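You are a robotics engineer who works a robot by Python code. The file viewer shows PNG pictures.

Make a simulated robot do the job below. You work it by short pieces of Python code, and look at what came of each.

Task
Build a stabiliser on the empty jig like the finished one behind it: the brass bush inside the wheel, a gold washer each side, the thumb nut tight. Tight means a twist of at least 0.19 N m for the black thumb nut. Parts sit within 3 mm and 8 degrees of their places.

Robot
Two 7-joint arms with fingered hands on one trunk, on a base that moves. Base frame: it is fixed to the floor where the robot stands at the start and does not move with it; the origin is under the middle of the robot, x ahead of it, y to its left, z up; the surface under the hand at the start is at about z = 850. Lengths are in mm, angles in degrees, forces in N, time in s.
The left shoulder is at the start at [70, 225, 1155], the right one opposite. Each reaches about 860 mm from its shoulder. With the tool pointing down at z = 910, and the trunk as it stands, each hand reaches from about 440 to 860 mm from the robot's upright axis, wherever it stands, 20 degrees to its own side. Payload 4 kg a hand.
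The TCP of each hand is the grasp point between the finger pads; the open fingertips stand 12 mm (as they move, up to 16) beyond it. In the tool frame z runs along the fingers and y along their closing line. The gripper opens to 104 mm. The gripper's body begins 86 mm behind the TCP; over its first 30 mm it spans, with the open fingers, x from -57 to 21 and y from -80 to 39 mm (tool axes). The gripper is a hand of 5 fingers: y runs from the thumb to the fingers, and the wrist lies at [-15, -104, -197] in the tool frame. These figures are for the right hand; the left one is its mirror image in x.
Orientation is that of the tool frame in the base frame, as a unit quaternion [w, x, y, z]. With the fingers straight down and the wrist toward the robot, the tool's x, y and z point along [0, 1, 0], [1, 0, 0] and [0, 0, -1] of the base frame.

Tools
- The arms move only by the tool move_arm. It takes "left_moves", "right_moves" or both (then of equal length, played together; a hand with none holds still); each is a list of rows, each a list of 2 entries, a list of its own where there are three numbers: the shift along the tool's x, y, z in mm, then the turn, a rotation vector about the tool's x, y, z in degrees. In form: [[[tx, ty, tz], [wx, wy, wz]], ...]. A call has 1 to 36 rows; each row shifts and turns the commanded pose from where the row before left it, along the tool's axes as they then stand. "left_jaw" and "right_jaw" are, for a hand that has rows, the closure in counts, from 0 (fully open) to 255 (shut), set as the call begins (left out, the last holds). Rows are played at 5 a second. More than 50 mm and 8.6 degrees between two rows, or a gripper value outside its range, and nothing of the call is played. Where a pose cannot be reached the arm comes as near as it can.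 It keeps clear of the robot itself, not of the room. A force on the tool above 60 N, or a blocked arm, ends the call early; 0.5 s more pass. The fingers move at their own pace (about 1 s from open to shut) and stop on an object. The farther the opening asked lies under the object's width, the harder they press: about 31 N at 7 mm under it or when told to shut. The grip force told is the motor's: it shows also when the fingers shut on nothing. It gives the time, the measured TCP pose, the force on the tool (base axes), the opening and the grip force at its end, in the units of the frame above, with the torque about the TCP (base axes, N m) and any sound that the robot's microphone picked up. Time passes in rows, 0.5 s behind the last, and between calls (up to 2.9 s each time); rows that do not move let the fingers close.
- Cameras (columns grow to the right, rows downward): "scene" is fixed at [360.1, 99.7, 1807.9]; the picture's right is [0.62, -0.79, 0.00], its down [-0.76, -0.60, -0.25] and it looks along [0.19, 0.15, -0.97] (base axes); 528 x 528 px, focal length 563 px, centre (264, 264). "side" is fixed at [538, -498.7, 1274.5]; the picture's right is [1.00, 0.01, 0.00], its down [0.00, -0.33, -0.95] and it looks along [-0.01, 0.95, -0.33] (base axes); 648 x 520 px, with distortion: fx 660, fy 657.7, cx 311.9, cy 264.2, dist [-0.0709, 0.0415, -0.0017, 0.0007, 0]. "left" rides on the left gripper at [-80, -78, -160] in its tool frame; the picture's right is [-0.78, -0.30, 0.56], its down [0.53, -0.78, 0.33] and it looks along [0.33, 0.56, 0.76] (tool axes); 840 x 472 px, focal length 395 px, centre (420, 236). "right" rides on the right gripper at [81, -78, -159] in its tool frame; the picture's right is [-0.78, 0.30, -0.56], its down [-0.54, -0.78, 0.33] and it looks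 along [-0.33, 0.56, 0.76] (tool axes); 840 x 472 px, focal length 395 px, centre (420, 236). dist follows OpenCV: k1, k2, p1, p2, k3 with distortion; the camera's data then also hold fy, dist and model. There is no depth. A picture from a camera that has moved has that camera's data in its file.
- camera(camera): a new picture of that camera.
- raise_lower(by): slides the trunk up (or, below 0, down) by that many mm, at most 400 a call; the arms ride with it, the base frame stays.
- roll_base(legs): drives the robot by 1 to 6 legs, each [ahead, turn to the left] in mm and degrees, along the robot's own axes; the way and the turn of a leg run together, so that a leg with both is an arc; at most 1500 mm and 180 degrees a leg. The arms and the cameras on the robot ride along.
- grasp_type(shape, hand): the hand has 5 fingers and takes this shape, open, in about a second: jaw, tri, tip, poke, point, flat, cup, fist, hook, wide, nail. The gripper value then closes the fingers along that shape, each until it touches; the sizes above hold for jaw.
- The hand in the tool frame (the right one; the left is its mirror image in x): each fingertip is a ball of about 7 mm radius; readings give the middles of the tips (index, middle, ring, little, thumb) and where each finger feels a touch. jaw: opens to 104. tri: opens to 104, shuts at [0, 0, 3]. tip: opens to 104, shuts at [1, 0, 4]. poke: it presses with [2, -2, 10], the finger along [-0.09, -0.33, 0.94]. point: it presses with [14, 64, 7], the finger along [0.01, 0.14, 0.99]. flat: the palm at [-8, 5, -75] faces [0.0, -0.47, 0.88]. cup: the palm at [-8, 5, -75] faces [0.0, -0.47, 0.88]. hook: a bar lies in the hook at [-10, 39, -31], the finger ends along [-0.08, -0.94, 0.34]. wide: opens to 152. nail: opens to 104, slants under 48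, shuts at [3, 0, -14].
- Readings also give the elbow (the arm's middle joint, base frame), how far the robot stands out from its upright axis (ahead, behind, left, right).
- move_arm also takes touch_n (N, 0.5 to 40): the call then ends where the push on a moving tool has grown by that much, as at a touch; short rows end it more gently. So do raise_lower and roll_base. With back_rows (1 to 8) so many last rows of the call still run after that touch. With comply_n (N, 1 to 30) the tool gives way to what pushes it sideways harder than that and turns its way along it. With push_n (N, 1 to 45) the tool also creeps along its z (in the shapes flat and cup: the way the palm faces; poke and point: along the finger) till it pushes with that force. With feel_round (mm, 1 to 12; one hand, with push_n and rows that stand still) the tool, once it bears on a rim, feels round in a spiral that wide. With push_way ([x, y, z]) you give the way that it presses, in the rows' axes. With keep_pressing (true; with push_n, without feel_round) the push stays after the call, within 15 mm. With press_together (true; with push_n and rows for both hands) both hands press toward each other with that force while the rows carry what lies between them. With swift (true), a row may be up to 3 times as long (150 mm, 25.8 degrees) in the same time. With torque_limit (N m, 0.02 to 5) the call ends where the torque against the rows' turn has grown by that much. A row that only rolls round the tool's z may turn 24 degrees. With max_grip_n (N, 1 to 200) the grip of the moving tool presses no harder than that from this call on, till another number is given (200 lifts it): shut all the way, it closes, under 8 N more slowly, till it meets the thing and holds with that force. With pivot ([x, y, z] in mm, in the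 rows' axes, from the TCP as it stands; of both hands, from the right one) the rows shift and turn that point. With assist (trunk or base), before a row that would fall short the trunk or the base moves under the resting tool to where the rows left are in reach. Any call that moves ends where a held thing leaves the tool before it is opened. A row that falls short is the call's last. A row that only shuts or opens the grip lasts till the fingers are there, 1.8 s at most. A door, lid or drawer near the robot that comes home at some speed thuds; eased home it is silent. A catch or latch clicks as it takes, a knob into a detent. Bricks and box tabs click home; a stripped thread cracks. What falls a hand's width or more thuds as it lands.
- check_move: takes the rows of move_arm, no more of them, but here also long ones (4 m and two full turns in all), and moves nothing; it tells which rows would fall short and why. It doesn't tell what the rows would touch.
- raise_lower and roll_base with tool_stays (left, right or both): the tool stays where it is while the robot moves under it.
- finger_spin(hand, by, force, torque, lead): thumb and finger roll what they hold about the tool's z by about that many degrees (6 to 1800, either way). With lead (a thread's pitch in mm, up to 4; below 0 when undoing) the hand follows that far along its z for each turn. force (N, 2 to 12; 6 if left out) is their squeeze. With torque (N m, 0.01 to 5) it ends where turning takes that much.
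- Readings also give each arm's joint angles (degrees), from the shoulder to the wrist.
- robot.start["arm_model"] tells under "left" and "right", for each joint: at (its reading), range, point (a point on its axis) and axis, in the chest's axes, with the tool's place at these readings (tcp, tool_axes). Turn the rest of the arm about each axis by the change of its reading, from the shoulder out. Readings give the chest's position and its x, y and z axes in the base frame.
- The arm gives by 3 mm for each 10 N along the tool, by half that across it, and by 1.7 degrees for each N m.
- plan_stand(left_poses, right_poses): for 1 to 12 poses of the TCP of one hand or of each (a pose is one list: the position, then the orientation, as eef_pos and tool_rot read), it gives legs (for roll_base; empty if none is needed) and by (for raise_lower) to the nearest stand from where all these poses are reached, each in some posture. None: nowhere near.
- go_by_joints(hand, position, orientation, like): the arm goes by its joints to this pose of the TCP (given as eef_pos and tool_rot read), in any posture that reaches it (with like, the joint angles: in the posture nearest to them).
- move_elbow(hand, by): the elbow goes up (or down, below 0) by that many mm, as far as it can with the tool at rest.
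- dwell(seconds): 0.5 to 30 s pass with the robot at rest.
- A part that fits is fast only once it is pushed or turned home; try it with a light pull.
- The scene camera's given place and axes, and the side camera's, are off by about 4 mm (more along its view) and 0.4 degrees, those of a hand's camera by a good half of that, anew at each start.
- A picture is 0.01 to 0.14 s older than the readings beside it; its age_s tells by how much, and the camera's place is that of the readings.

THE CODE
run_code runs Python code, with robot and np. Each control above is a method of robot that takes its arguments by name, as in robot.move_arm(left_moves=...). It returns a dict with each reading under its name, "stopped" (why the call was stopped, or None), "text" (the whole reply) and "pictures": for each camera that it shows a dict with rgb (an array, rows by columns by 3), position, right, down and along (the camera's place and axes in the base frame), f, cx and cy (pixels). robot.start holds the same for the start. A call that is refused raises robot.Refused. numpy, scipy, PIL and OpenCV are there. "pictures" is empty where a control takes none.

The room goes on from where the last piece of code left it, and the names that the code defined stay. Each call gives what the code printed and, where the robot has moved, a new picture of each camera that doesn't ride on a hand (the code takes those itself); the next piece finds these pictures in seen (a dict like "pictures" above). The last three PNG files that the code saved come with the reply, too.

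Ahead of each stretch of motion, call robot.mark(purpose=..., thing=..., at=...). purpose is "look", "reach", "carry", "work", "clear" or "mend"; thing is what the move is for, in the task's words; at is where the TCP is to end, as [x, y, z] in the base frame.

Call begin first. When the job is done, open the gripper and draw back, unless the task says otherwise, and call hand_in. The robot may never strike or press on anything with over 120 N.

Request:
begin()

```text
The code runs in /workdir/runs/start0.
t: 0.0
left_eef_pos: [419.5, 395.6, 1151.3]
left_tool_rot: [0.0, 0.707, 0.707, 0.0]
left_force: [-0.1, -1.4, 0.5]
left_ft_torque: [-0.03, -0.02, -0.03]
left_grip_width: 103.9
left_grip_force: 0.1
left_shape: jaw
left_fingertips: [[-5.1, 57.7, 3.1], [10.8, 59.5, 4.3], [28.2, 60.1, 0.1], [42.5, 56.9, -18.8], [-0.2, -59.3, 2.0]]
left_joint angles: [55.7, 78.6, -10.4, 118.3, 84.4, -102.6, 30.6]
left_elbow: [139.3, 550.3, 1135.3]
right_eef_pos: [600.2, 5.7, 1169.1]
right_tool_rot: [0.0, 0.707, 0.707, 0.0]
right_force: [0.7, 0.6, -0.1]
right_ft_torque: [0.02, -0.02, 0.02]
right_grip_width: 103.7
right_grip_force: 0.0
right_shape: jaw
right_fingertips: [[6.4, 57.8, 2.4], [-11.4, 59.3, 4.3], [-27.6, 59.3, 0.1], [-42.1, 56.8, -18.8], [0.0, -59.0, 2.0]]
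right_joint angles: [106.1, 12.0, -74.4, 78.3, -112.3, 96.1, -117.7]
right_elbow: [383.1, -274.1, 1250.2]
trunk travel left (down, up): [-650.0, 290.0]
robot x, y, heading: [-1.7, 1.5, -0.0]
stands out: [676.0, 270.0, 621.0, 348.0]
chest position: [-0.2, 0.3, 1154.3]
chest axes: [[1.0, 0.0, -0.0002], [0.0, 1.0, -0.0002], [0.0002, 0.0002, 1.0]]
at 0 s; pictures: scene, side
```

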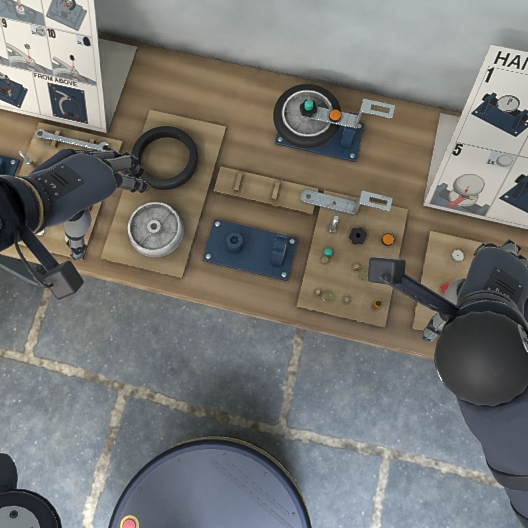

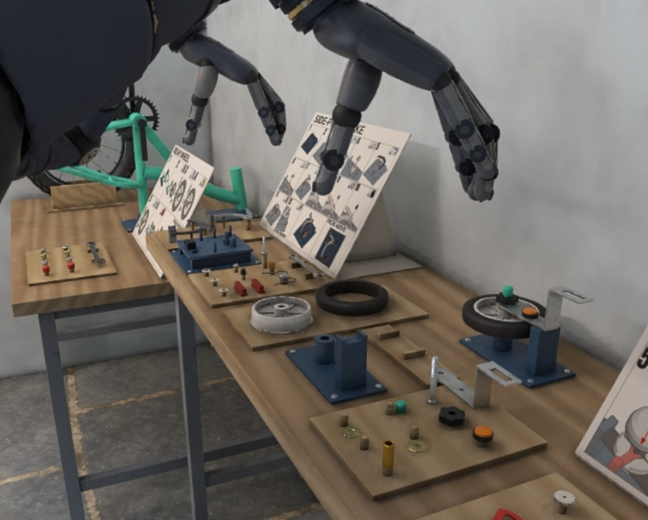

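```python
from PIL import Image
import cv2, json
print(robot.start.keys())
print(robot.start['arm_model'])
pics={}
for c in ['scene','side','left','right']:
    r=robot.camera(camera=c)
    p=r['pictures'][c]
    pics[c]=p
    print(c,{k:v for k,v in p.items() if k!='rgb'})
def crop(p,box,s,name):
    im=Image.fromarray(p['rgb']).crop(box)
    im=im.resize((im.width*s,im.height*s),Image.BICUBIC)
    im.save(name)
crop(pics['scene'],(100,70,430,340),4,'a.png')
crop(pics['side'],(230,260,610,510),4,'b.png')
Image.fromarray(np.vstack([pics['left']['rgb'],pics['right']['rgb']])).save('c.png')
```

```text
dict_keys(['stopped', 'text', 't', 'left_eef_pos', 'left_tool_rot', 'left_force', 'left_ft_torque', 'left_grip_width', 'left_grip_force', 'left_shape', 'left_fingertips', 'left_joint angles', 'left_elbow', 'right_eef_pos', 'right_tool_rot', 'right_force', 'right_ft_torque', 'right_grip_width', 'right_grip_force', 'right_shape', 'right_fingertips', 'right_joint angles', 'right_elbow', 'trunk travel left (down, up)', 'robot x, y, heading', 'stands out', 'chest position', 'chest axes', 'pictures', 'arm_model'])
{'left': {'at': [55.68, 78.65, -10.43, 118.34, 84.44, -102.58, 30.58], 'range': [[-66.0, 170.0], [-23.0, 147.0], [-147.0, 147.0], [2.0, 144.0], [-164.0, 164.0], [-115.0, 115.0], [-172.0, 172.0]], 'point': [[69.8, 154.8, 0.1], [69.8, 224.8, 0.1], [85.9, 321.9, -10.8], [137.5, 547.6, -22.2], [200.5, 515.3, 50.0], [314.3, 410.5, 193.3], [347.4, 410.5, 149.4]], 'axis': [[0.0, -1.0, -0.0002], [0.5637, -0.0002, 0.826], [-0.1626, -0.9804, 0.1108], [0.6944, -0.1935, -0.6931], [-0.5398, 0.4968, -0.6796], [-0.4063, -0.8608, -0.3065], [-0.602, -0.0002, 0.7985]], 'slides': [False, False, False, False, False, False, False], 'tcp': [418.8, 395.6, -4.0], 'tool_axes': [[0.0001, 1.0, 0.0003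], [1.0, -0.0001, 0.0002], [0.0002, 0.0003, -1.0]]}, 'right': {'at': [106.14, 12.02, -74.39, 78.28, -112.31, 96.06, -117.75], 'range': [[-66.0, 170.0], [-23.0, 147.0], [-147.0, 147.0], [2.0, 144.0], [-164.0, 164.0], [-115.0, 115.0], [-172.0, 172.0]], 'point': [[69.8, -155.2, 0.0], [69.8, -225.2, 0.0], [162.8, -245.8, 27.0], [382.2, -275.1, 96.1], [430.5, -195.7, 136.2], [495.0, -10.2, 212.7], [528.1, -10.2, 168.8]], 'axis': [[0.0, -1.0, -0.0002], [0.2782, 0.0002, -0.9605], [0.9395, -0.2083, 0.272], [-0.3217, -0.2633, 0.9095], [0.3061, 0.88, 0.363], [-0.7068, 0.4656, -0.5326], [0.6019, 0.0002, -0.7986]], 'slides': [False, False, False, False, False, False, False], 'tcp': [599.5, 4.9, 15.5], 'tool_axes': [[-0.0001, 1.0, 0.0002], [1.0, 0.0001, 0.0001], [0.0001, 0.0002, -1.0]]}}
scene {'position': array([ 360.1,   99.7, 1807.9]), 'right': array([ 0.6187, -0.7856,  0.    ]), 'down': array([-0.7611, -0.5994, -0.2479]), 'along': array([ 0.1947,  0.1534, -0.9688]), 'f': 562.9, 'cx': 264.0, 'cy': 264.0, 'age_s': 0.024}
side {'position': array([ 538. , -498.7, 1274.5]), 'right': array([0.9999, 0.0147, 0.    ]), 'down': array([ 0.0048, -0.3252, -0.9456]), 'along': array([-0.0139,  0.9455, -0.3253]), 'f': 660.0, 'cx': 311.9, 'cy': 264.2, 'fy': 657.7, 'dist': array([-0.0709,  0.0415, -0.0017,  0.0007,  0.    ]), 'model': 'radial', 'age_s': 0.039}
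left {'position': array([ 341.3,  316.8, 1309.5]), 'right': array([-0.297 , -0.7762, -0.5561]), 'down': array([-0.7772,  0.5349, -0.3314]), 'along': array([ 0.5547,  0.3338, -0.7621]), 'f': 394.9, 'cx': 420.0, 'cy': 236.0, 'age_s': 0.031}
right {'position': array([ 522.1,   84.1, 1328.3]), 'right': array([ 0.2965, -0.7762,  0.5565]), 'down': array([-0.7769, -0.5349, -0.3322]), 'along': array([ 0.5555, -0.3338, -0.7615]), 'f': 394.9, 'cx': 420.0, 'cy': 236.0, 'age_s': 0.037}
at 0 s; pictures: a.png, b.png, c.png
```

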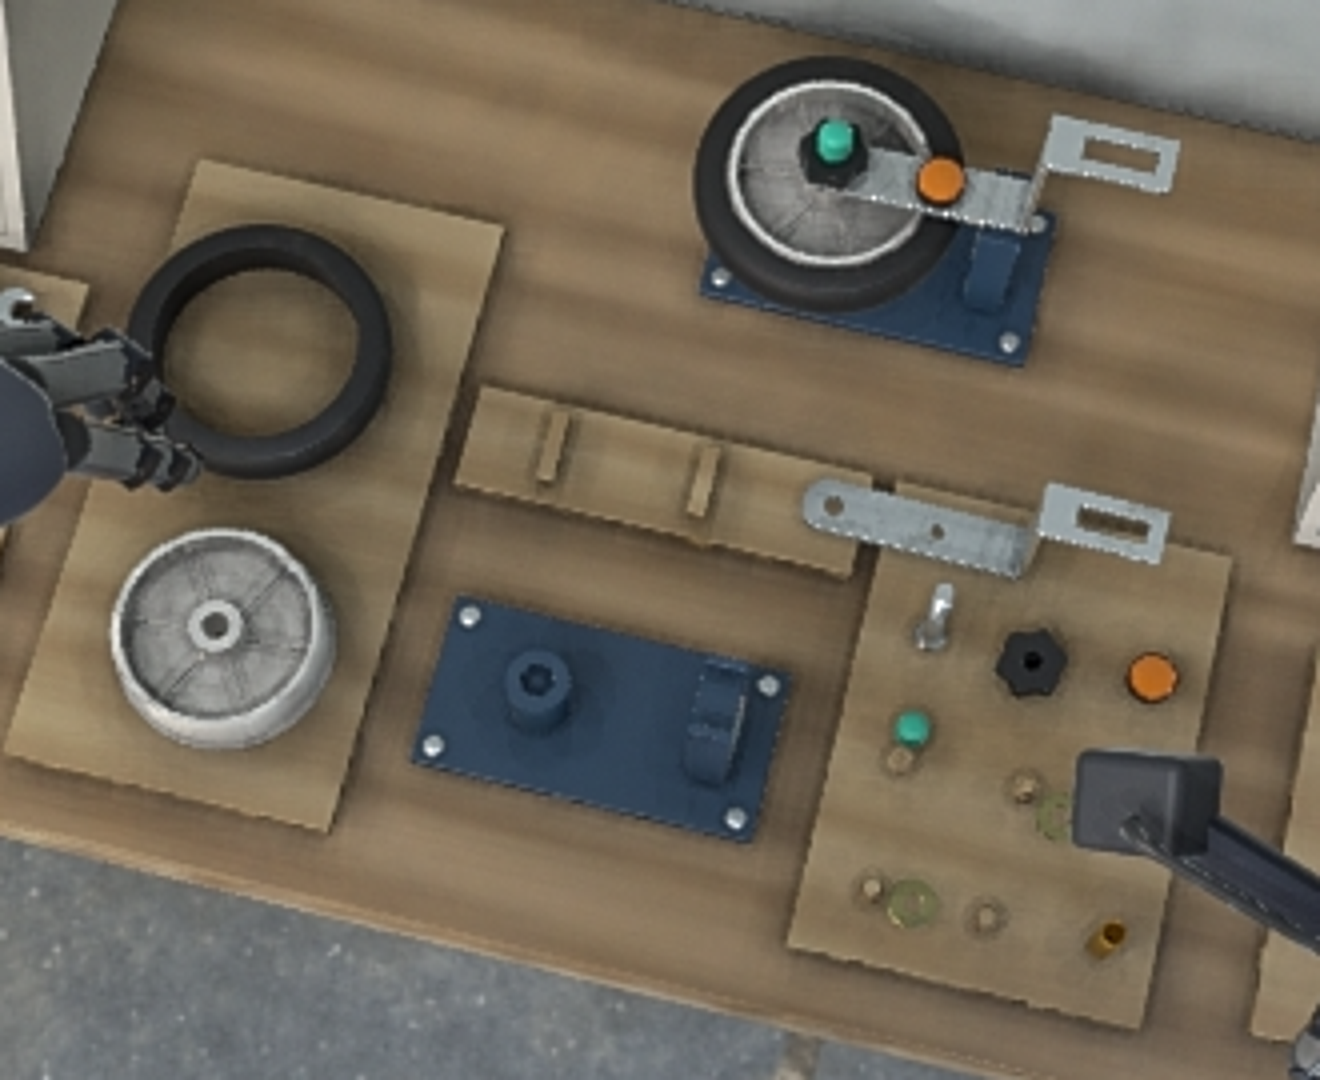

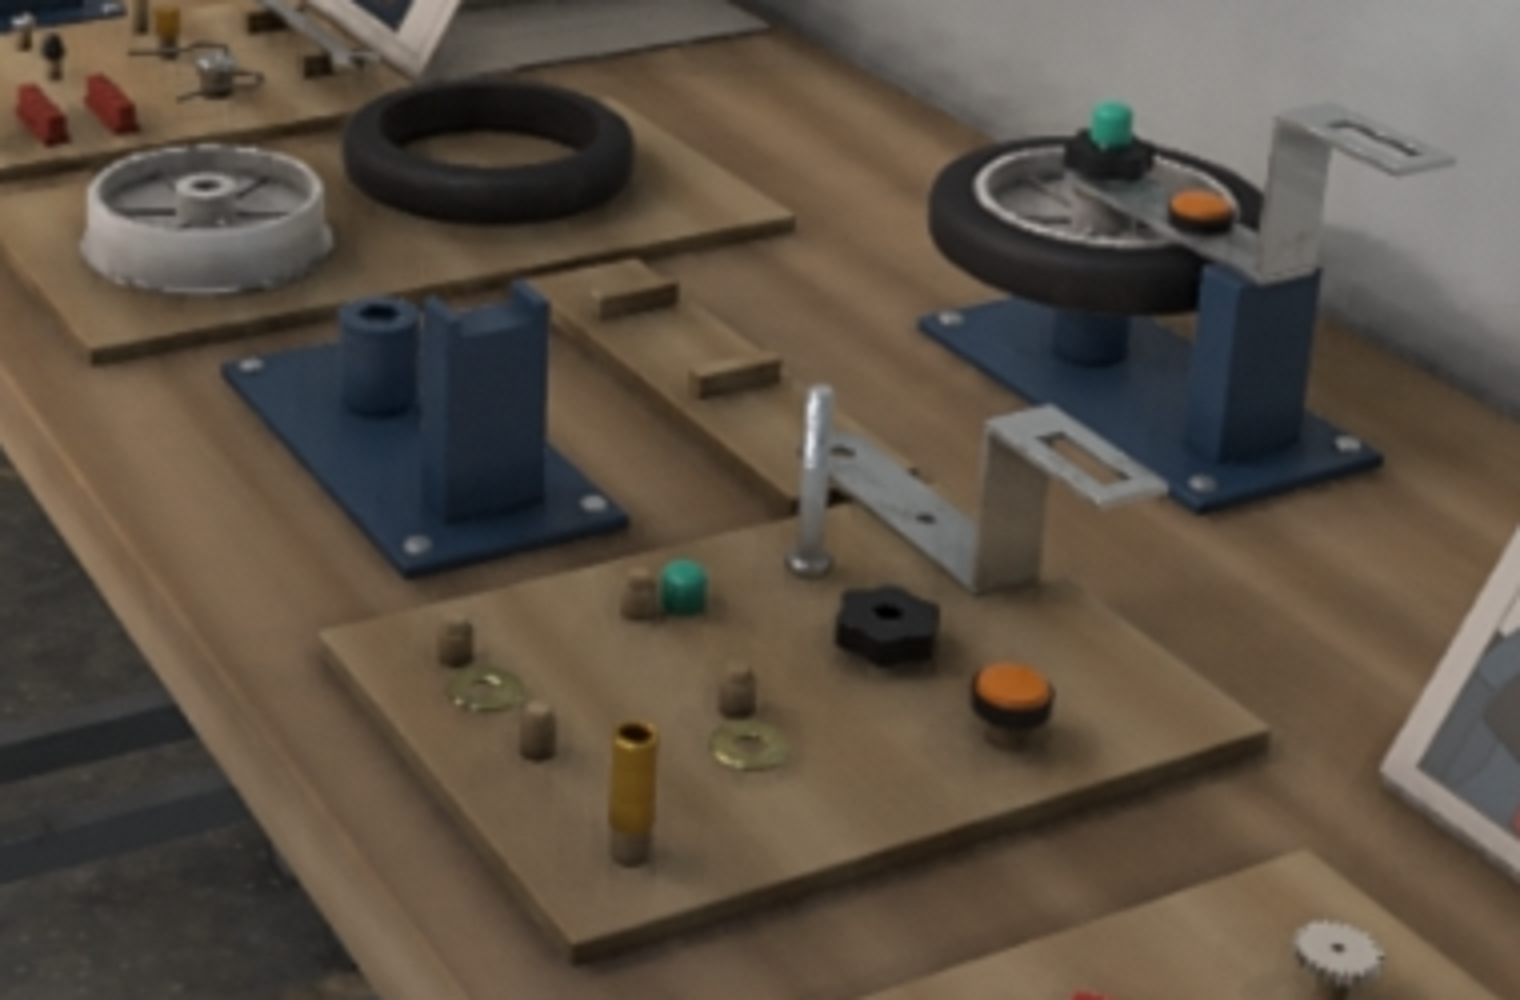

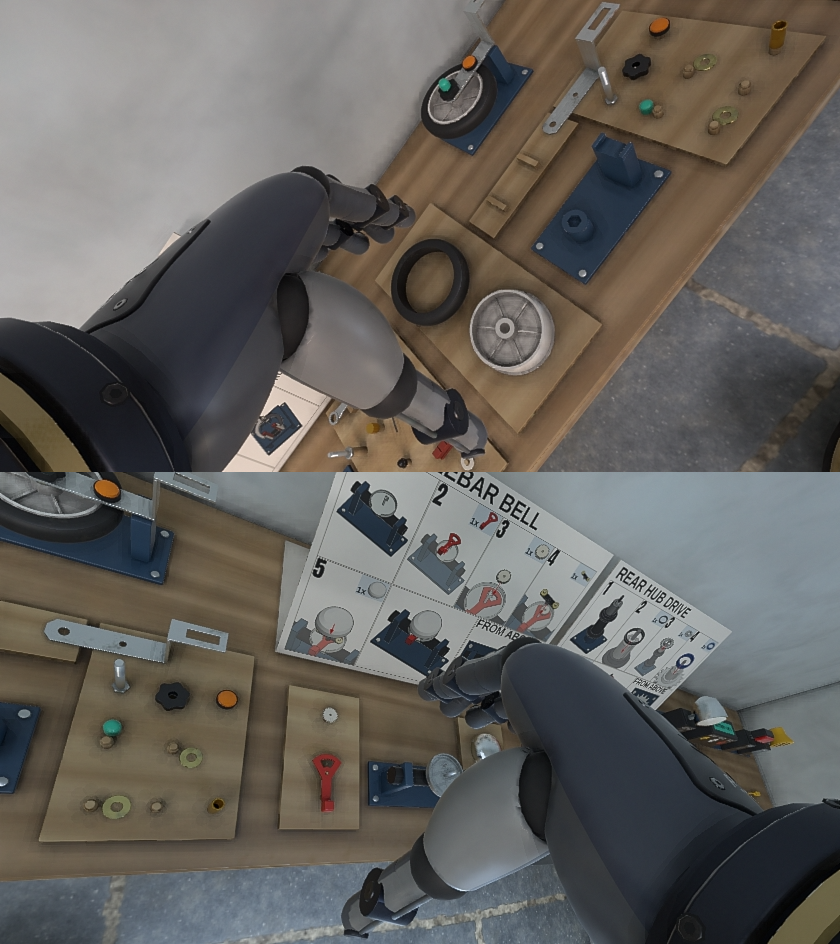

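```python
def grab(c,n=4):
    acc=None
    for i in range(n):
        p=robot.camera(camera=c)['pictures'][c]
        acc=p['rgb'].astype(float) if acc is None else acc+p['rgb']
    p=dict(p); p['rgb']=np.clip(acc/n+0.5,0,255).astype(np.uint8)
    return p
P0={c:grab(c,6) for c in ['scene','side','left','right']}
def crop(p,box,s,name,grid=True,gamma=1.0):
    from PIL import ImageDraw
    a=p['rgb']
    if gamma!=1.0: a=(255*(a/255.)**gamma).astype(np.uint8)
    im=Image.fromarray(a).crop(box)
    im=im.resize((im.width*s,im.height*s),Image.BICUBIC)
    if grid:
        d=ImageDraw.Draw(im)
        st=10 if s>=6 else 20
        for x in range((box[0]//st+1)*st,box[2],st):
            X=(x-box[0]+0.5)*s; d.line([(X,0),(X,8)],fill=(255,255,0)); d.text((X+2,8),str(x),fill=(255,255,0))
        for y in range((box[1]//st+1)*st,box[3],st):
            Y=(y-box[1]+0.5)*s; d.line([(0,Y),(8,Y)],fill=(255,255,0)); d.text((10,Y-5),str(y),fill=(255,255,0))
    im.save(name); return im
crop(P0['right'],(0,120,280,380),5,'a.png',gamma=0.8)
crop(P0['left'],(520,0,840,200),5,'b.png',gamma=0.8)
crop(P0['side'],(450,270,610,400),9,'c.png',gamma=0.7)
```

```text
at 0 s; pictures: a.png, b.png, c.png
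```

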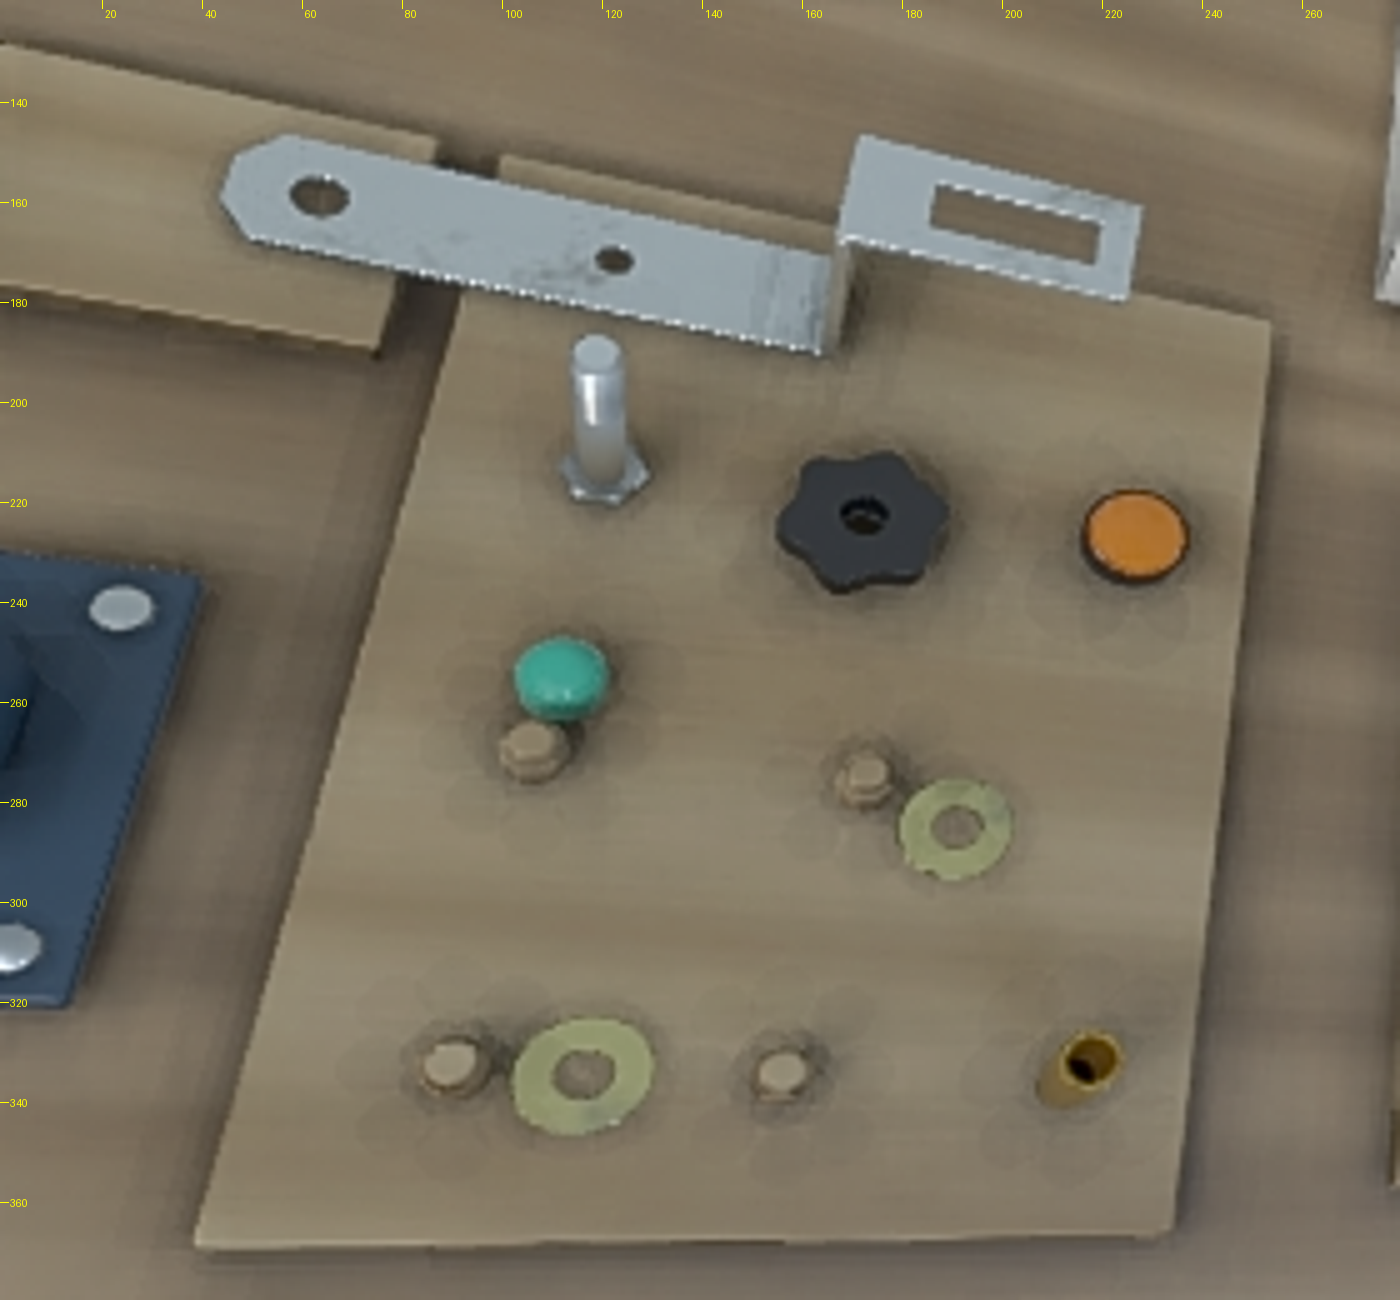

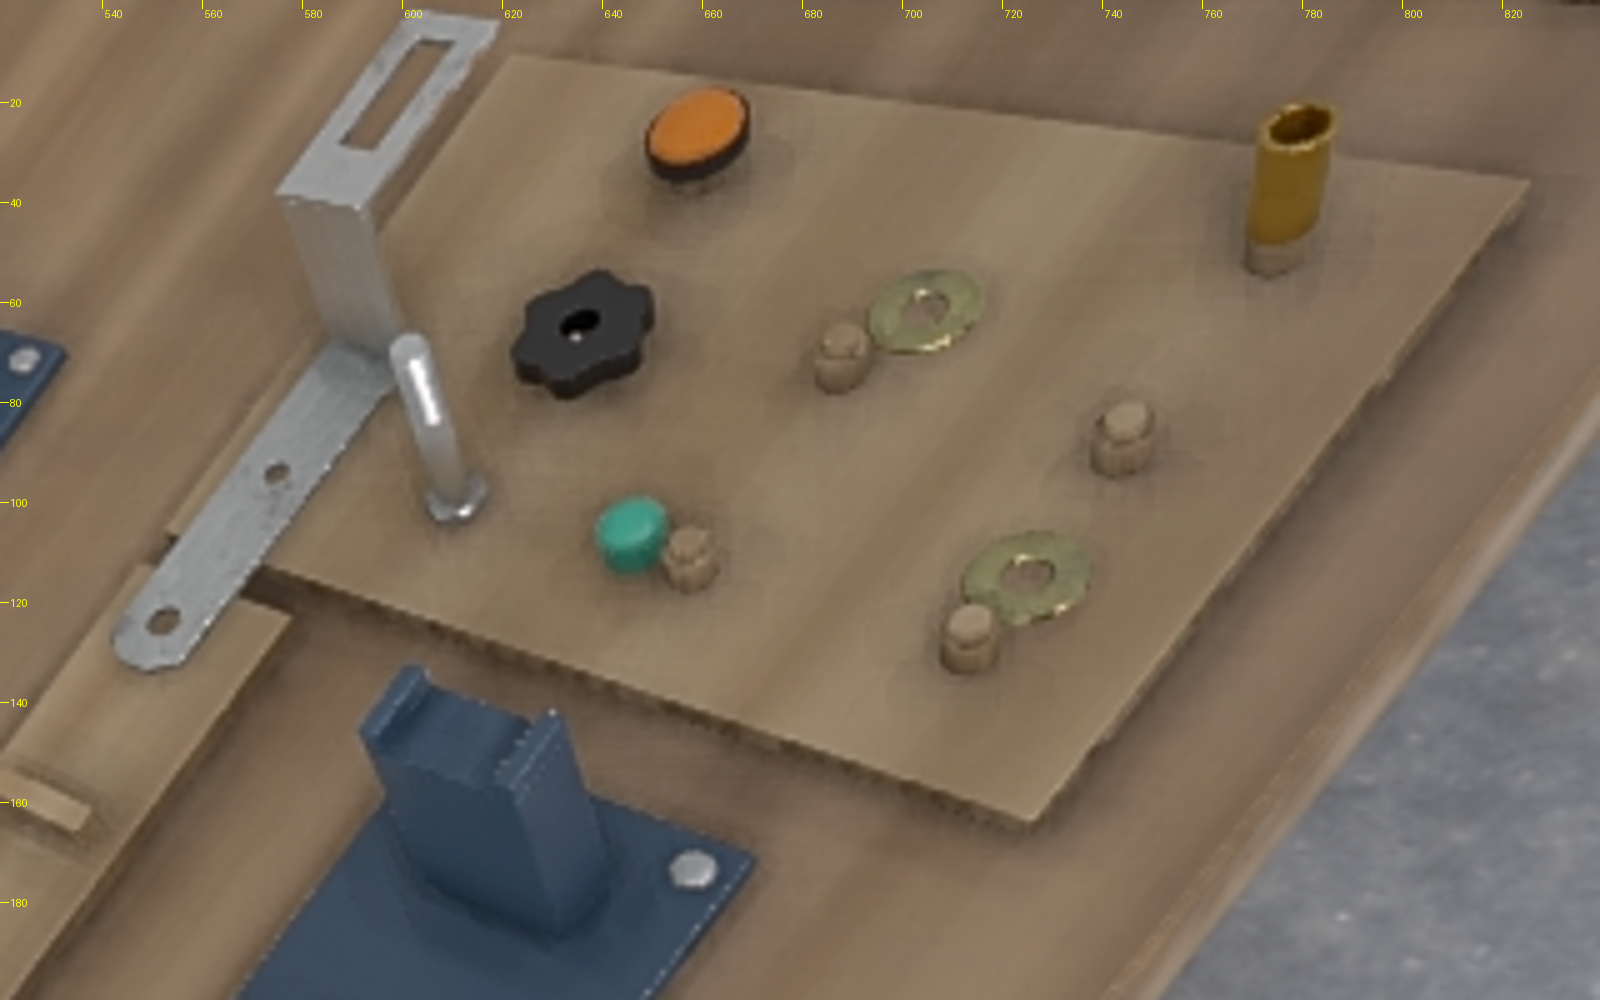

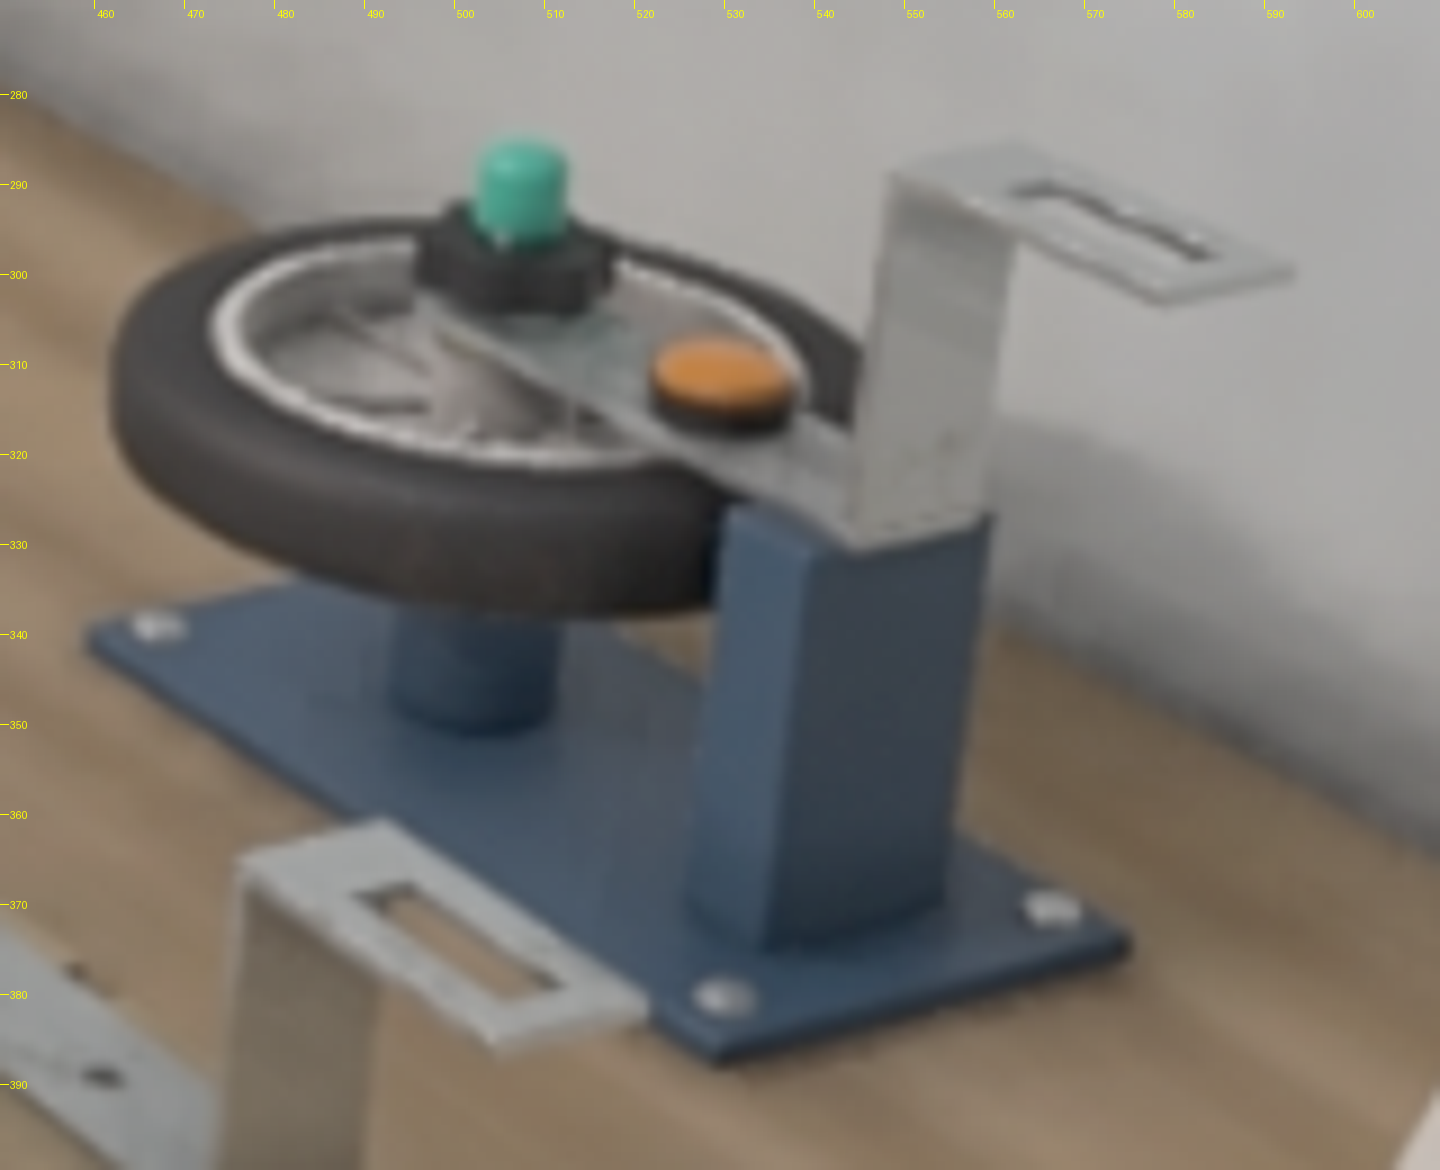

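```python
crop(P0['scene'],(190,160,420,335),7,'a.png',gamma=0.8)
crop(P0['side'],(275,320,555,505),6,'b.png',gamma=0.7)
crop(P0['left'],(380,120,690,400),5,'c.png',gamma=0.7)
```

```text
at 0 s; pictures: a.png, b.png, c.png
```

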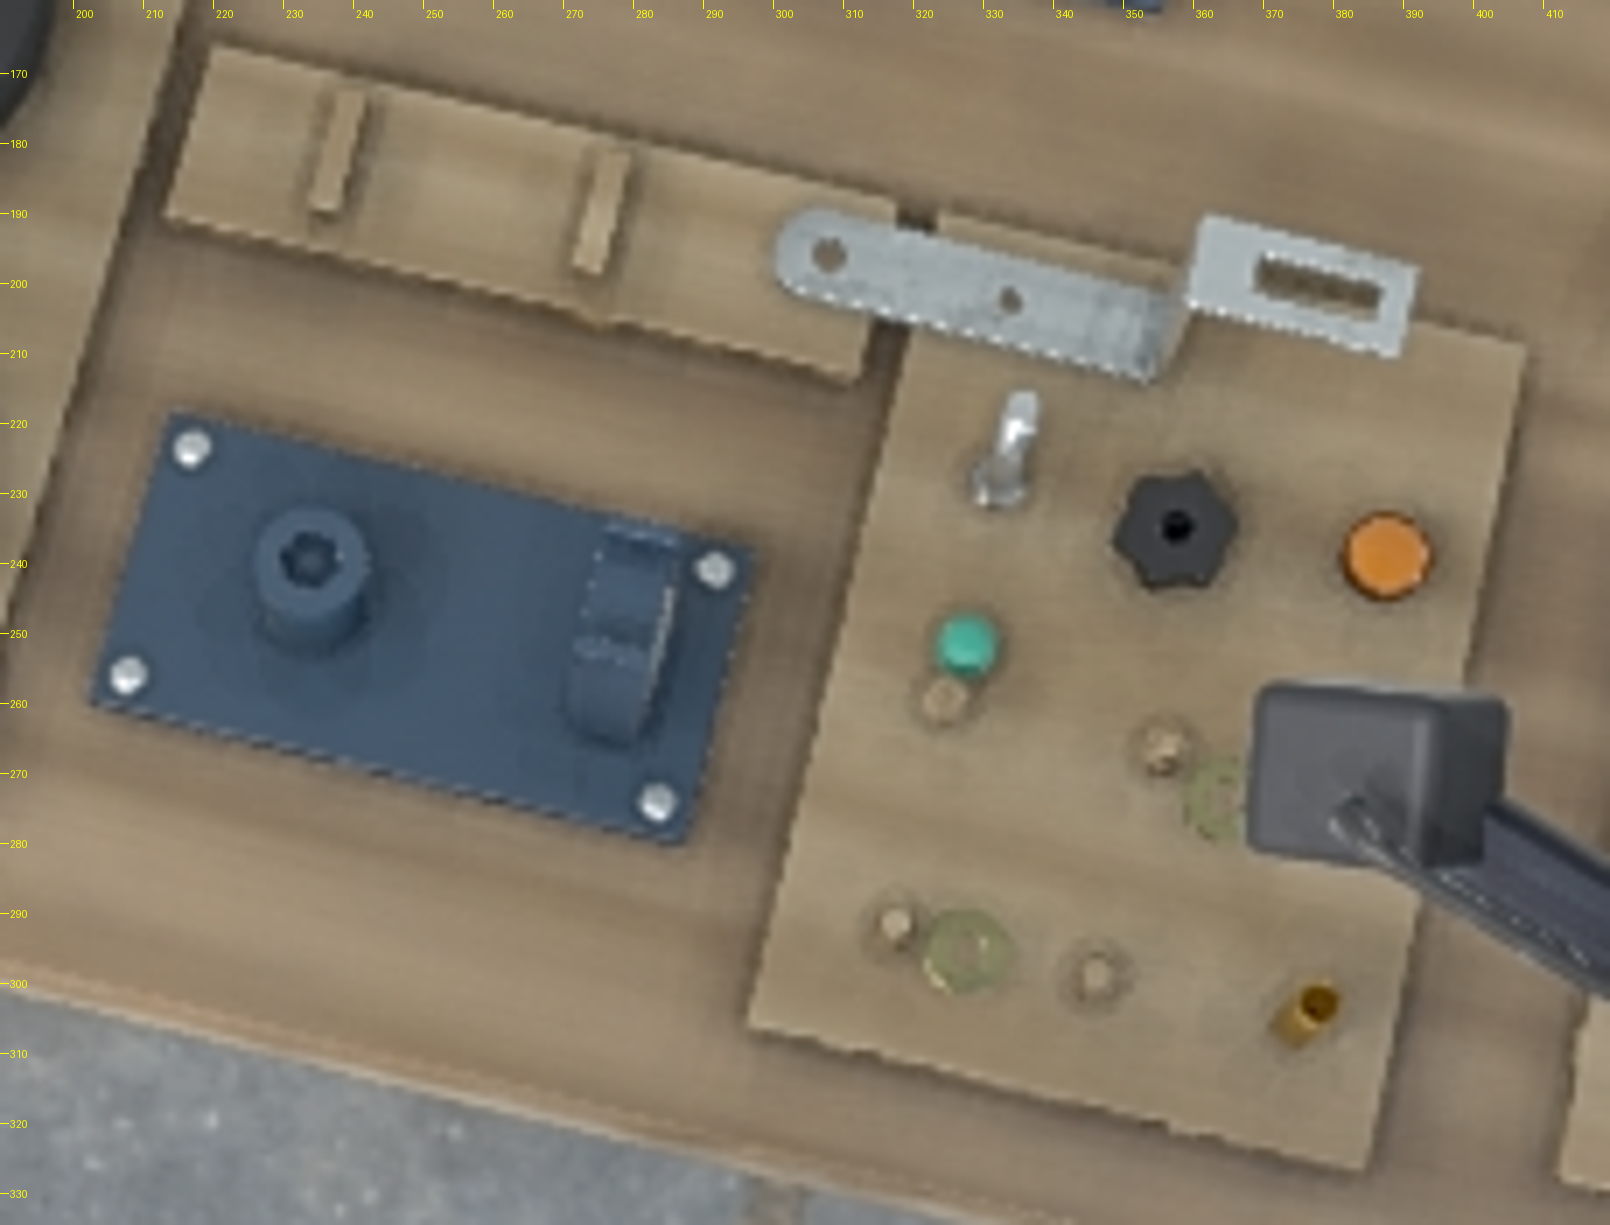

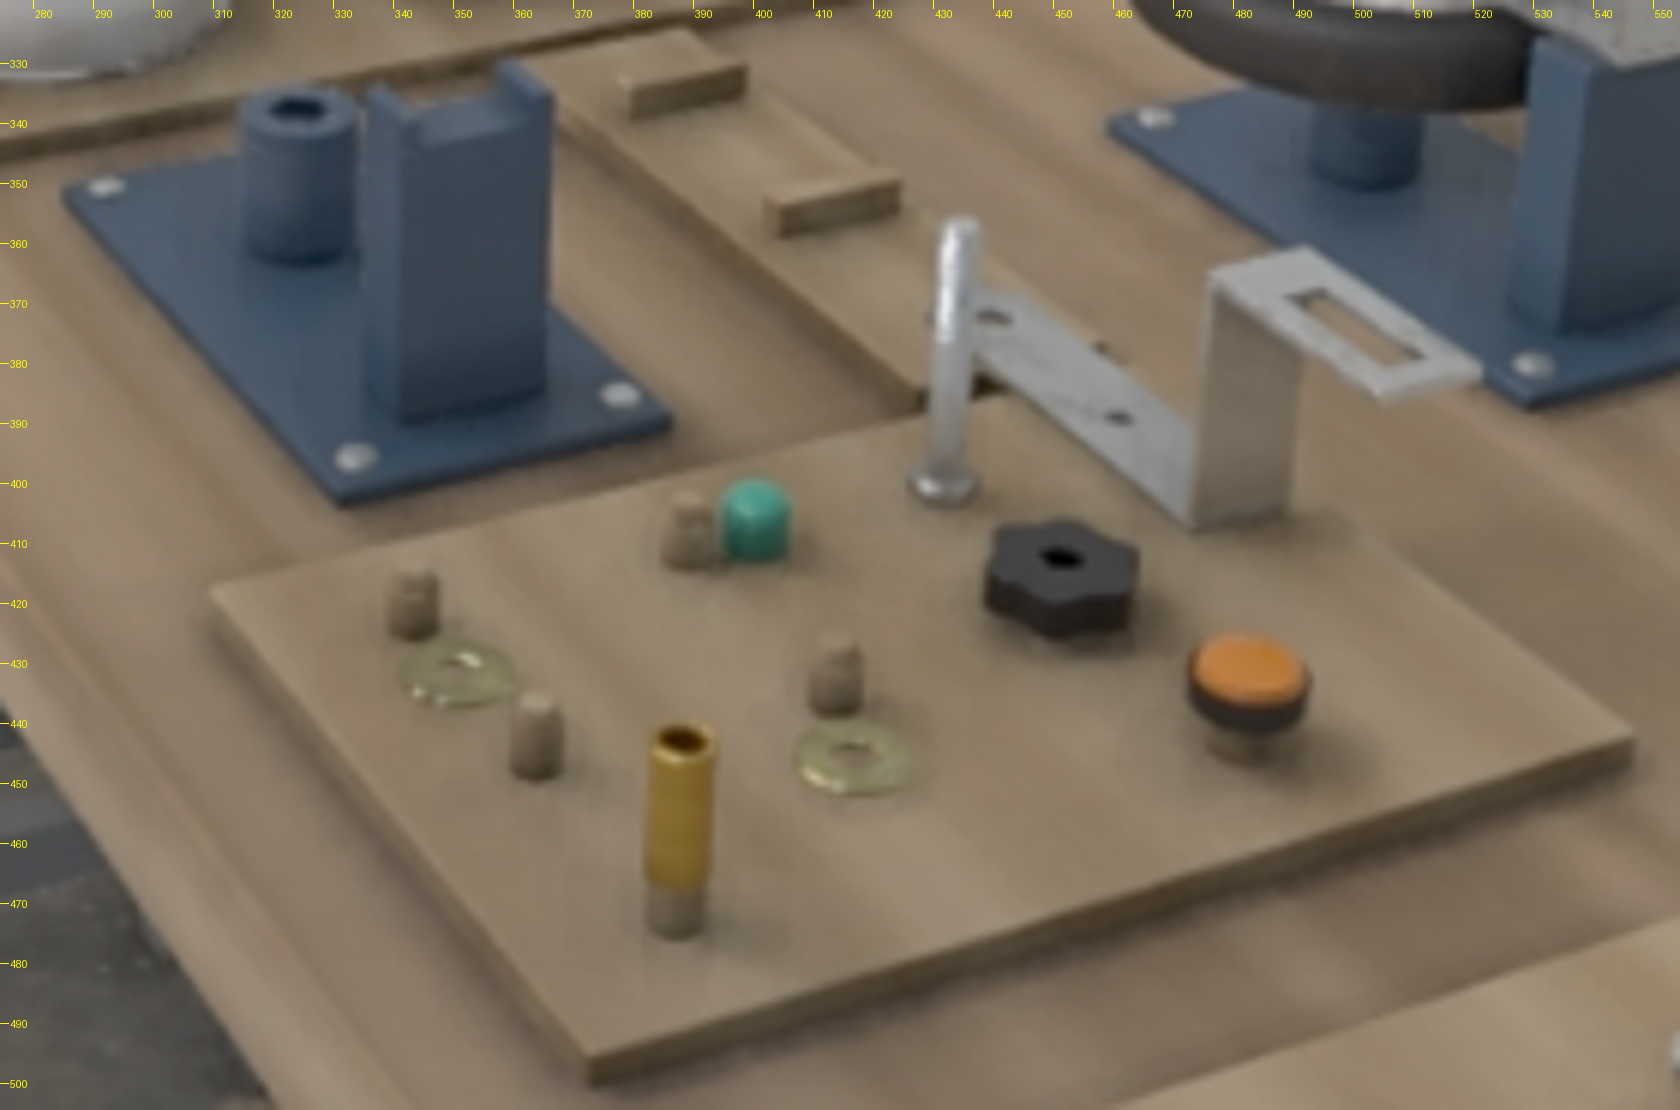

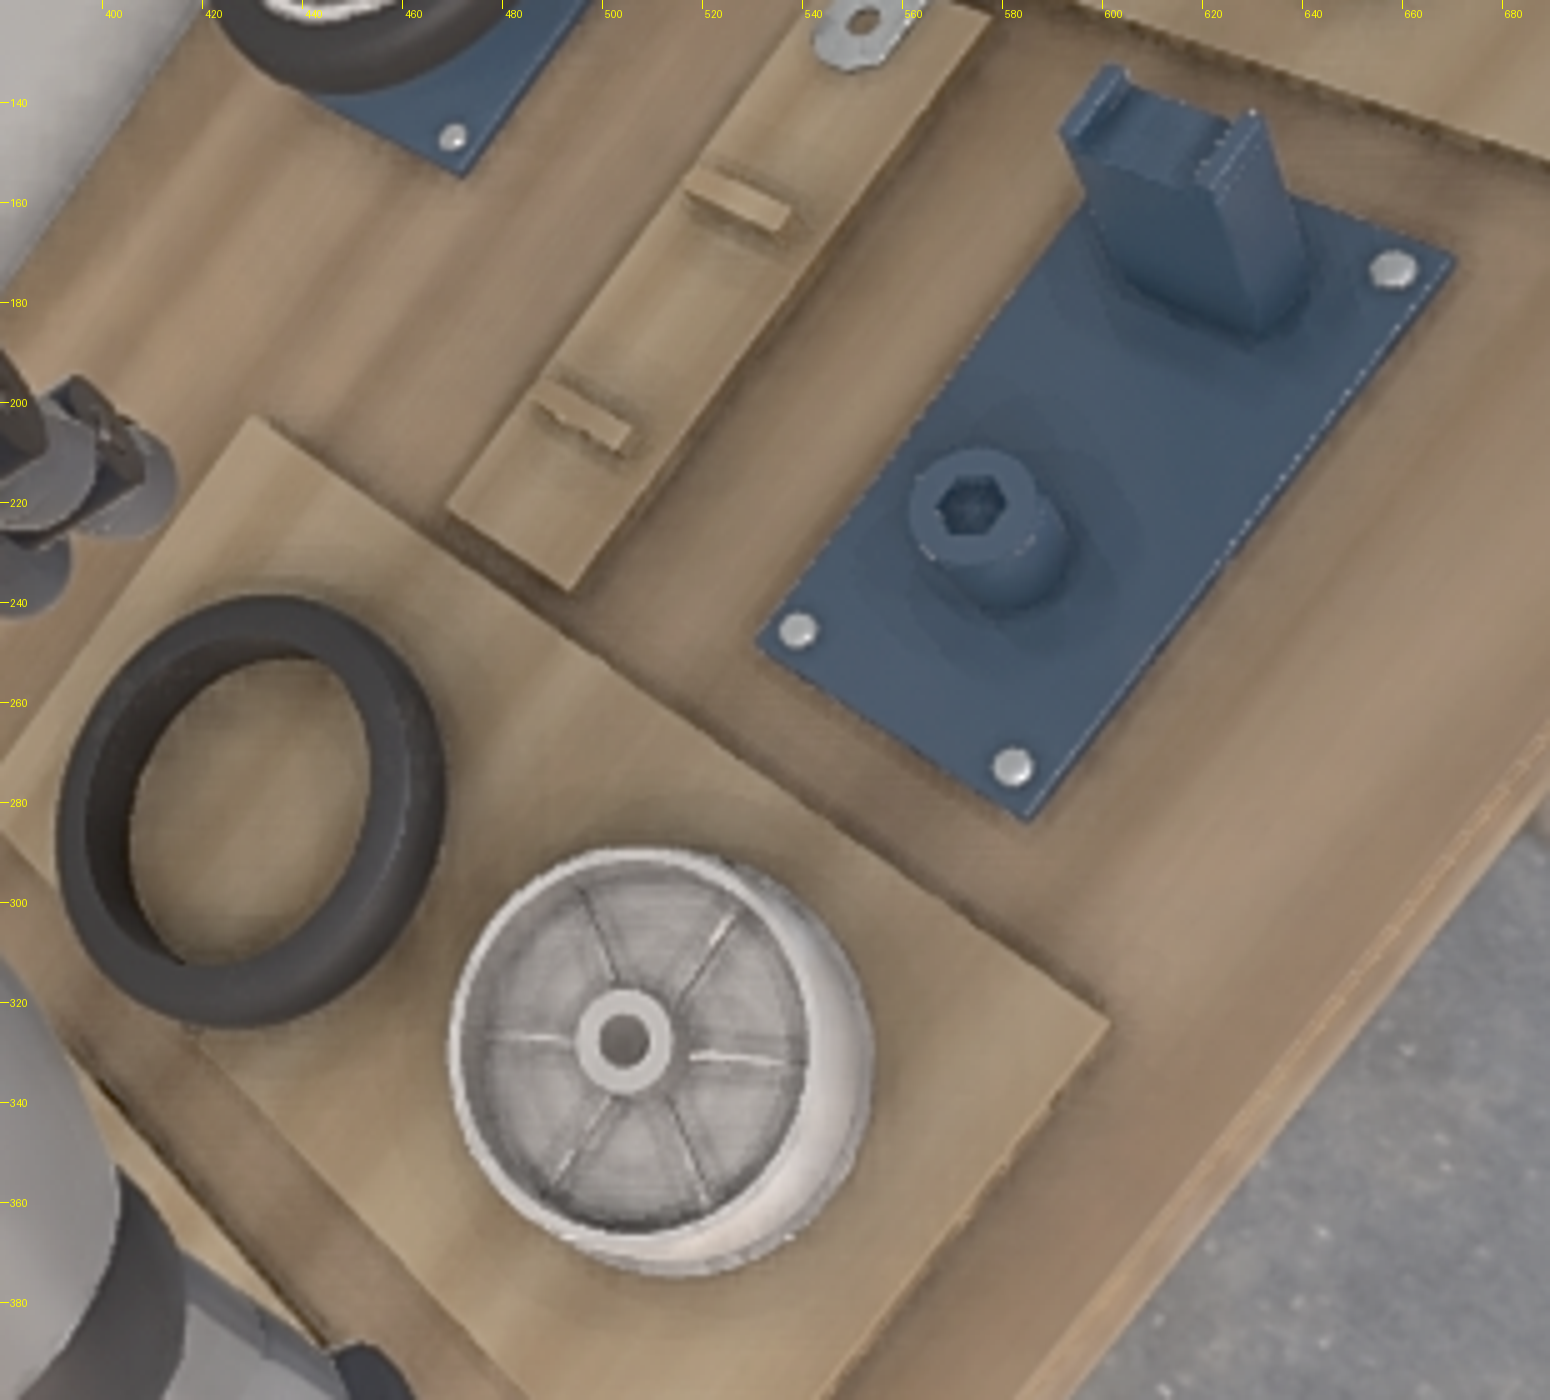

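```python
from scipy.spatial.transform import Rotation as Rot
from scipy.optimize import least_squares
def camR(p): return np.array([p['right'],p['down'],p['along']]).T
def proj(p,X):
    X=np.atleast_2d(np.array(X,float))
    q=(X-p['position'])@camR(p)
    x=q[:,0]/q[:,2]; y=q[:,1]/q[:,2]
    if 'dist' in p:
        k1,k2,p1,p2,k3=p['dist']; r2=x*x+y*y; d=1+k1*r2+k2*r2*r2+k3*r2**3
        x,y=x*d+2*p1*x*y+p2*(r2+2*x*x), y*d+p1*(r2+2*y*y)+2*p2*x*y
    return np.stack([p['f']*x+p['cx'],p.get('fy',p['f'])*y+p['cy']],1).squeeze()
def ray(p,uv):
    x=(uv[0]-p['cx'])/p['f']; y=(uv[1]-p['cy'])/p.get('fy',p['f'])
    if 'dist' in p:
        x,y=cv2.undistortPoints(np.array([[[x,y]]],float),np.eye(3),np.array(p['dist'],float)).ravel()
    d=camR(p)@np.array([x,y,1.]); return d/np.linalg.norm(d)
def onz(p,uv,z):
    d=ray(p,uv); return p['position']+d*(z-p['position'][2])/d[2]
def tri(obs):
    A=np.zeros((3,3));b=np.zeros(3)
    for p,uv in obs:
        d=ray(p,uv);M=np.eye(3)-np.outer(d,d);A+=M;b+=M@p['position']
    return np.linalg.solve(A,b)
OB={}
def add(cam,o,s,d):
    for k,v in d.items(): OB.setdefault(k,{})[cam]=np.array(o)+np.array(v)/s
add('scene',(190,160),7,dict(jA=(191,448),jB=(128,675),jC=(714,569),jD=(657,802),sock=(311,559),brB=(829,255),brS=(1010,300),bolt=(1022,405),nut=(1177,527),refl=(1387,553),cap=(968,643),w1=(967,950),bush=(1319,1003),p1=(896,922),p2=(1096,973),p3=(1164,747),p4=(944,697),FL=(749,1023),FR=(1366,1167),BR=(1525,346),tBL=(1204,215),tBR=(1419,266),tFR=(1398,355),tFL=(1186,303)))
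add('side',(275,320),6,dict(jB=(106,187),jD=(356,457),jC=(619,394),sock=(297,108),brB=(991,317),brS=(1118,417),bolt=(961,224),nut=(1061,557),refl=(1249,668),cap=(756,492),w1=(459,674),w2=(853,756),bush=(682,740),FL=(211,595),FR=(591,1060),BR=(1633,738),tFL=(1208,272),tBL=(1305,246),tBR=(1482,369),tFR=(1385,396),p1=(414,574),p2=(537,701),p3=(838,645),p4=(688,502)))
add('left',(520,0),5,dict(jD=(693,869),brB=(163,621),brS=(277,473),bolt=(408,348),nut=(580,322),refl=(698,127),cap=(633,522),w1=(1027,576),w2=(926,310),bush=(1298,125),FL=(1031,820),FR=(1529,182),BR=(511,54),tFL=(361,207),tBL=(277,192),tFR=(500,20),p1=(970,620),p2=(1127,418),p3=(842,338),p4=(690,543)))
add('left',(380,120),5,dict(jA=(797,630),jB=(1012,766),sock=(972,505),hub=(624,1041)))
add('right',(0,120),5,dict(jC=(121,608),brB=(319,196),brS=(614,260),bolt=(596,353),nut=(864,515),refl=(1136,533),cap=(561,673),w1=(583,1075),w2=(956,828),bush=(1092,1059),FL=(196,1243),FR=(1173,1230),BR=(1271,322),tBL=(861,135),tBR=(1142,206),tFR=(1128,299),tFL=(838,238),p1=(451,1062),p2=(783,1070),p3=(868,773),p4=(533,742)))
add('scene',(100,70),4,dict(hub=(216,625),mcap=(835,136),mrefl=(940,180),mB=(720,277),mD=(1009,342),mC=(1038,223)))
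add('side',(230,260),4,dict(hub=(206,185)))
add('side',(450,270),9,dict(mcap=(522,158),mrefl=(722,368),mB=(158,627),mD=(725,997),mC=(1053,910)))
add('left',(380,120),5,dict(mB=(453,137)))
add('left',(520,0),5,dict(mD=(24,360)))
cams=['scene','side','left','right']
def adj(p,d):
    q=dict(p); R=Rot.from_rotvec(np.radians(d[3:])).as_matrix()@camR(p)
    q['position']=p['position']+d[:3]; q['right'],q['down'],q['along']=R.T; return q
keys=list(OB)
X0=np.array([tri([(P0[c],uv) for c,uv in OB[k].items()]) for k in keys])
sig={'scene':(3,.3),'side':(3,.3),'left':(1.5,.18),'right':(1.5,.18)}
def res(x):
    r=[];C={}
    for i,c in enumerate(cams):
        d=x[6*i:6*i+6];C[c]=adj(P0[c],d); r+=list(d[:3]/sig[c][0])+list(d[3:]/sig[c][1])
    X=x[24:].reshape(-1,3)
    for k,Xk in zip(keys,X):
        for c,uv in OB[k].items(): r+=list((proj(C[c],Xk)-uv)/0.35)
    return np.array(r)
s=least_squares(res,np.r_[np.zeros(24),X0.ravel()],loss='soft_l1')
D={c:s.x[6*i:6*i+6] for i,c in enumerate(cams)}
C0={c:adj(P0[c],D[c]) for c in cams}
np.set_printoptions(precision=2,suppress=True,linewidth=150)
print(D)
PT=dict(zip(keys,s.x[24:].reshape(-1,3)))
for k in keys: print(k,PT[k],[round(float(np.linalg.norm(proj(C0[c],PT[k])-uv)),1) for c,uv in OB[k].items()])
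```

```text
{'scene': array([0.85, 1.37, 0.89, 0.2 , 0.13, 0.24]), 'side': array([-0.39, -0.38,  0.81, -0.13,  0.05, -0.18]), 'left': array([-1.46, -3.01,  0.23, -0.07, -0.01, -0.03]), 'right': array([ 1.2 ,  1.71, -0.7 ,  0.13, -0.11, -0.08])}
jA [556.09 367.75 853.96] [0.1, 0.1]
jB [500.39 342.14 852.88] [0.2, 0.1, 0.2]
jC [613.15 243.2  853.78] [0.1, 0.0, 0.1]
jD [556.87 217.42 853.48] [0.1, 0.1, 0.2]
sock [545.32 317.54 885.5 ] [0.3, 0.2, 0.0]
brB [697.14 271.5  857.14] [0.2, 0.2, 0.2, 0.0]
brS [716.01 227.46 857.31] [0.2, 0.1, 0.1, 0.1]
bolt [675.01 201.38 915.54] [0.1, 0.3, 0.2, 0.2]
nut [690.38 157.78 866.83] [0.2, 0.1, 0.2, 0.1]
refl [715.38 112.33 871.49] [0.1, 0.2, 0.4, 0.0]
cap [634.03 180.51 866.91] [0.1, 0.5, 0.5, 0.2]
w1 [573.9  134.31 855.97] [0.2, 0.3, 0.2, 0.4]
bush [607.6   60.69 891.82] [0.1, 0.3, 0.3, 0.1]
p1 [566.17 151.48 867.09] [0.2, 0.3, 0.4, 0.3]
p2 [586.51 106.13 868.63] [0.2, 0.2, 0.2, 0.1]
p3 [643.08 126.27 867.51] [0.4, 0.2, 0.1, 0.1]
p4 [620.22 176.01 867.45] [0.8, 0.5, 0.4, 0.2]
FL [527.41 165.93 852.95] [0.4, 0.2, 0.5, 0.2]
FR [591.13  25.98 854.06] [0.5, 0.3, 0.1, 0.2]
BR [789.56 117.07 853.48] [0.1, 0.5, 0.3, 0.4]
tBL [742.31 196.36 913.33] [0.1, 0.2, 0.3, 0.3]
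tBR [763.61 148.07 913.1 ] [0.2, 0.2, 0.1]
tFR [742.68 138.53 912.82] [0.3, 0.2, 0.2, 0.2]
tFL [720.85 186.5  913.04] [0.3, 0.0, 0.2, 0.4]
w2 [644.06 107.07 856.57] [0.0, 0.1, 0.0]
hub [479.16 444.3  878.94] [0.1, 0.2, 0.1]
mcap [800.61 357.26 944.66] [0.0, 0.0]
mrefl [820.57 313.72 927.82] [0.1, 0.1]
mB [756.45 382.06 852.34] [0.1, 0.1, 0.1]
mD [812.7  257.28 852.93] [0.1, 0.0, 0.1]
mC [869.53 282.54 853.35] [0.1, 0.1]
at 0 s; pictures: none, as the robot has not moved
```

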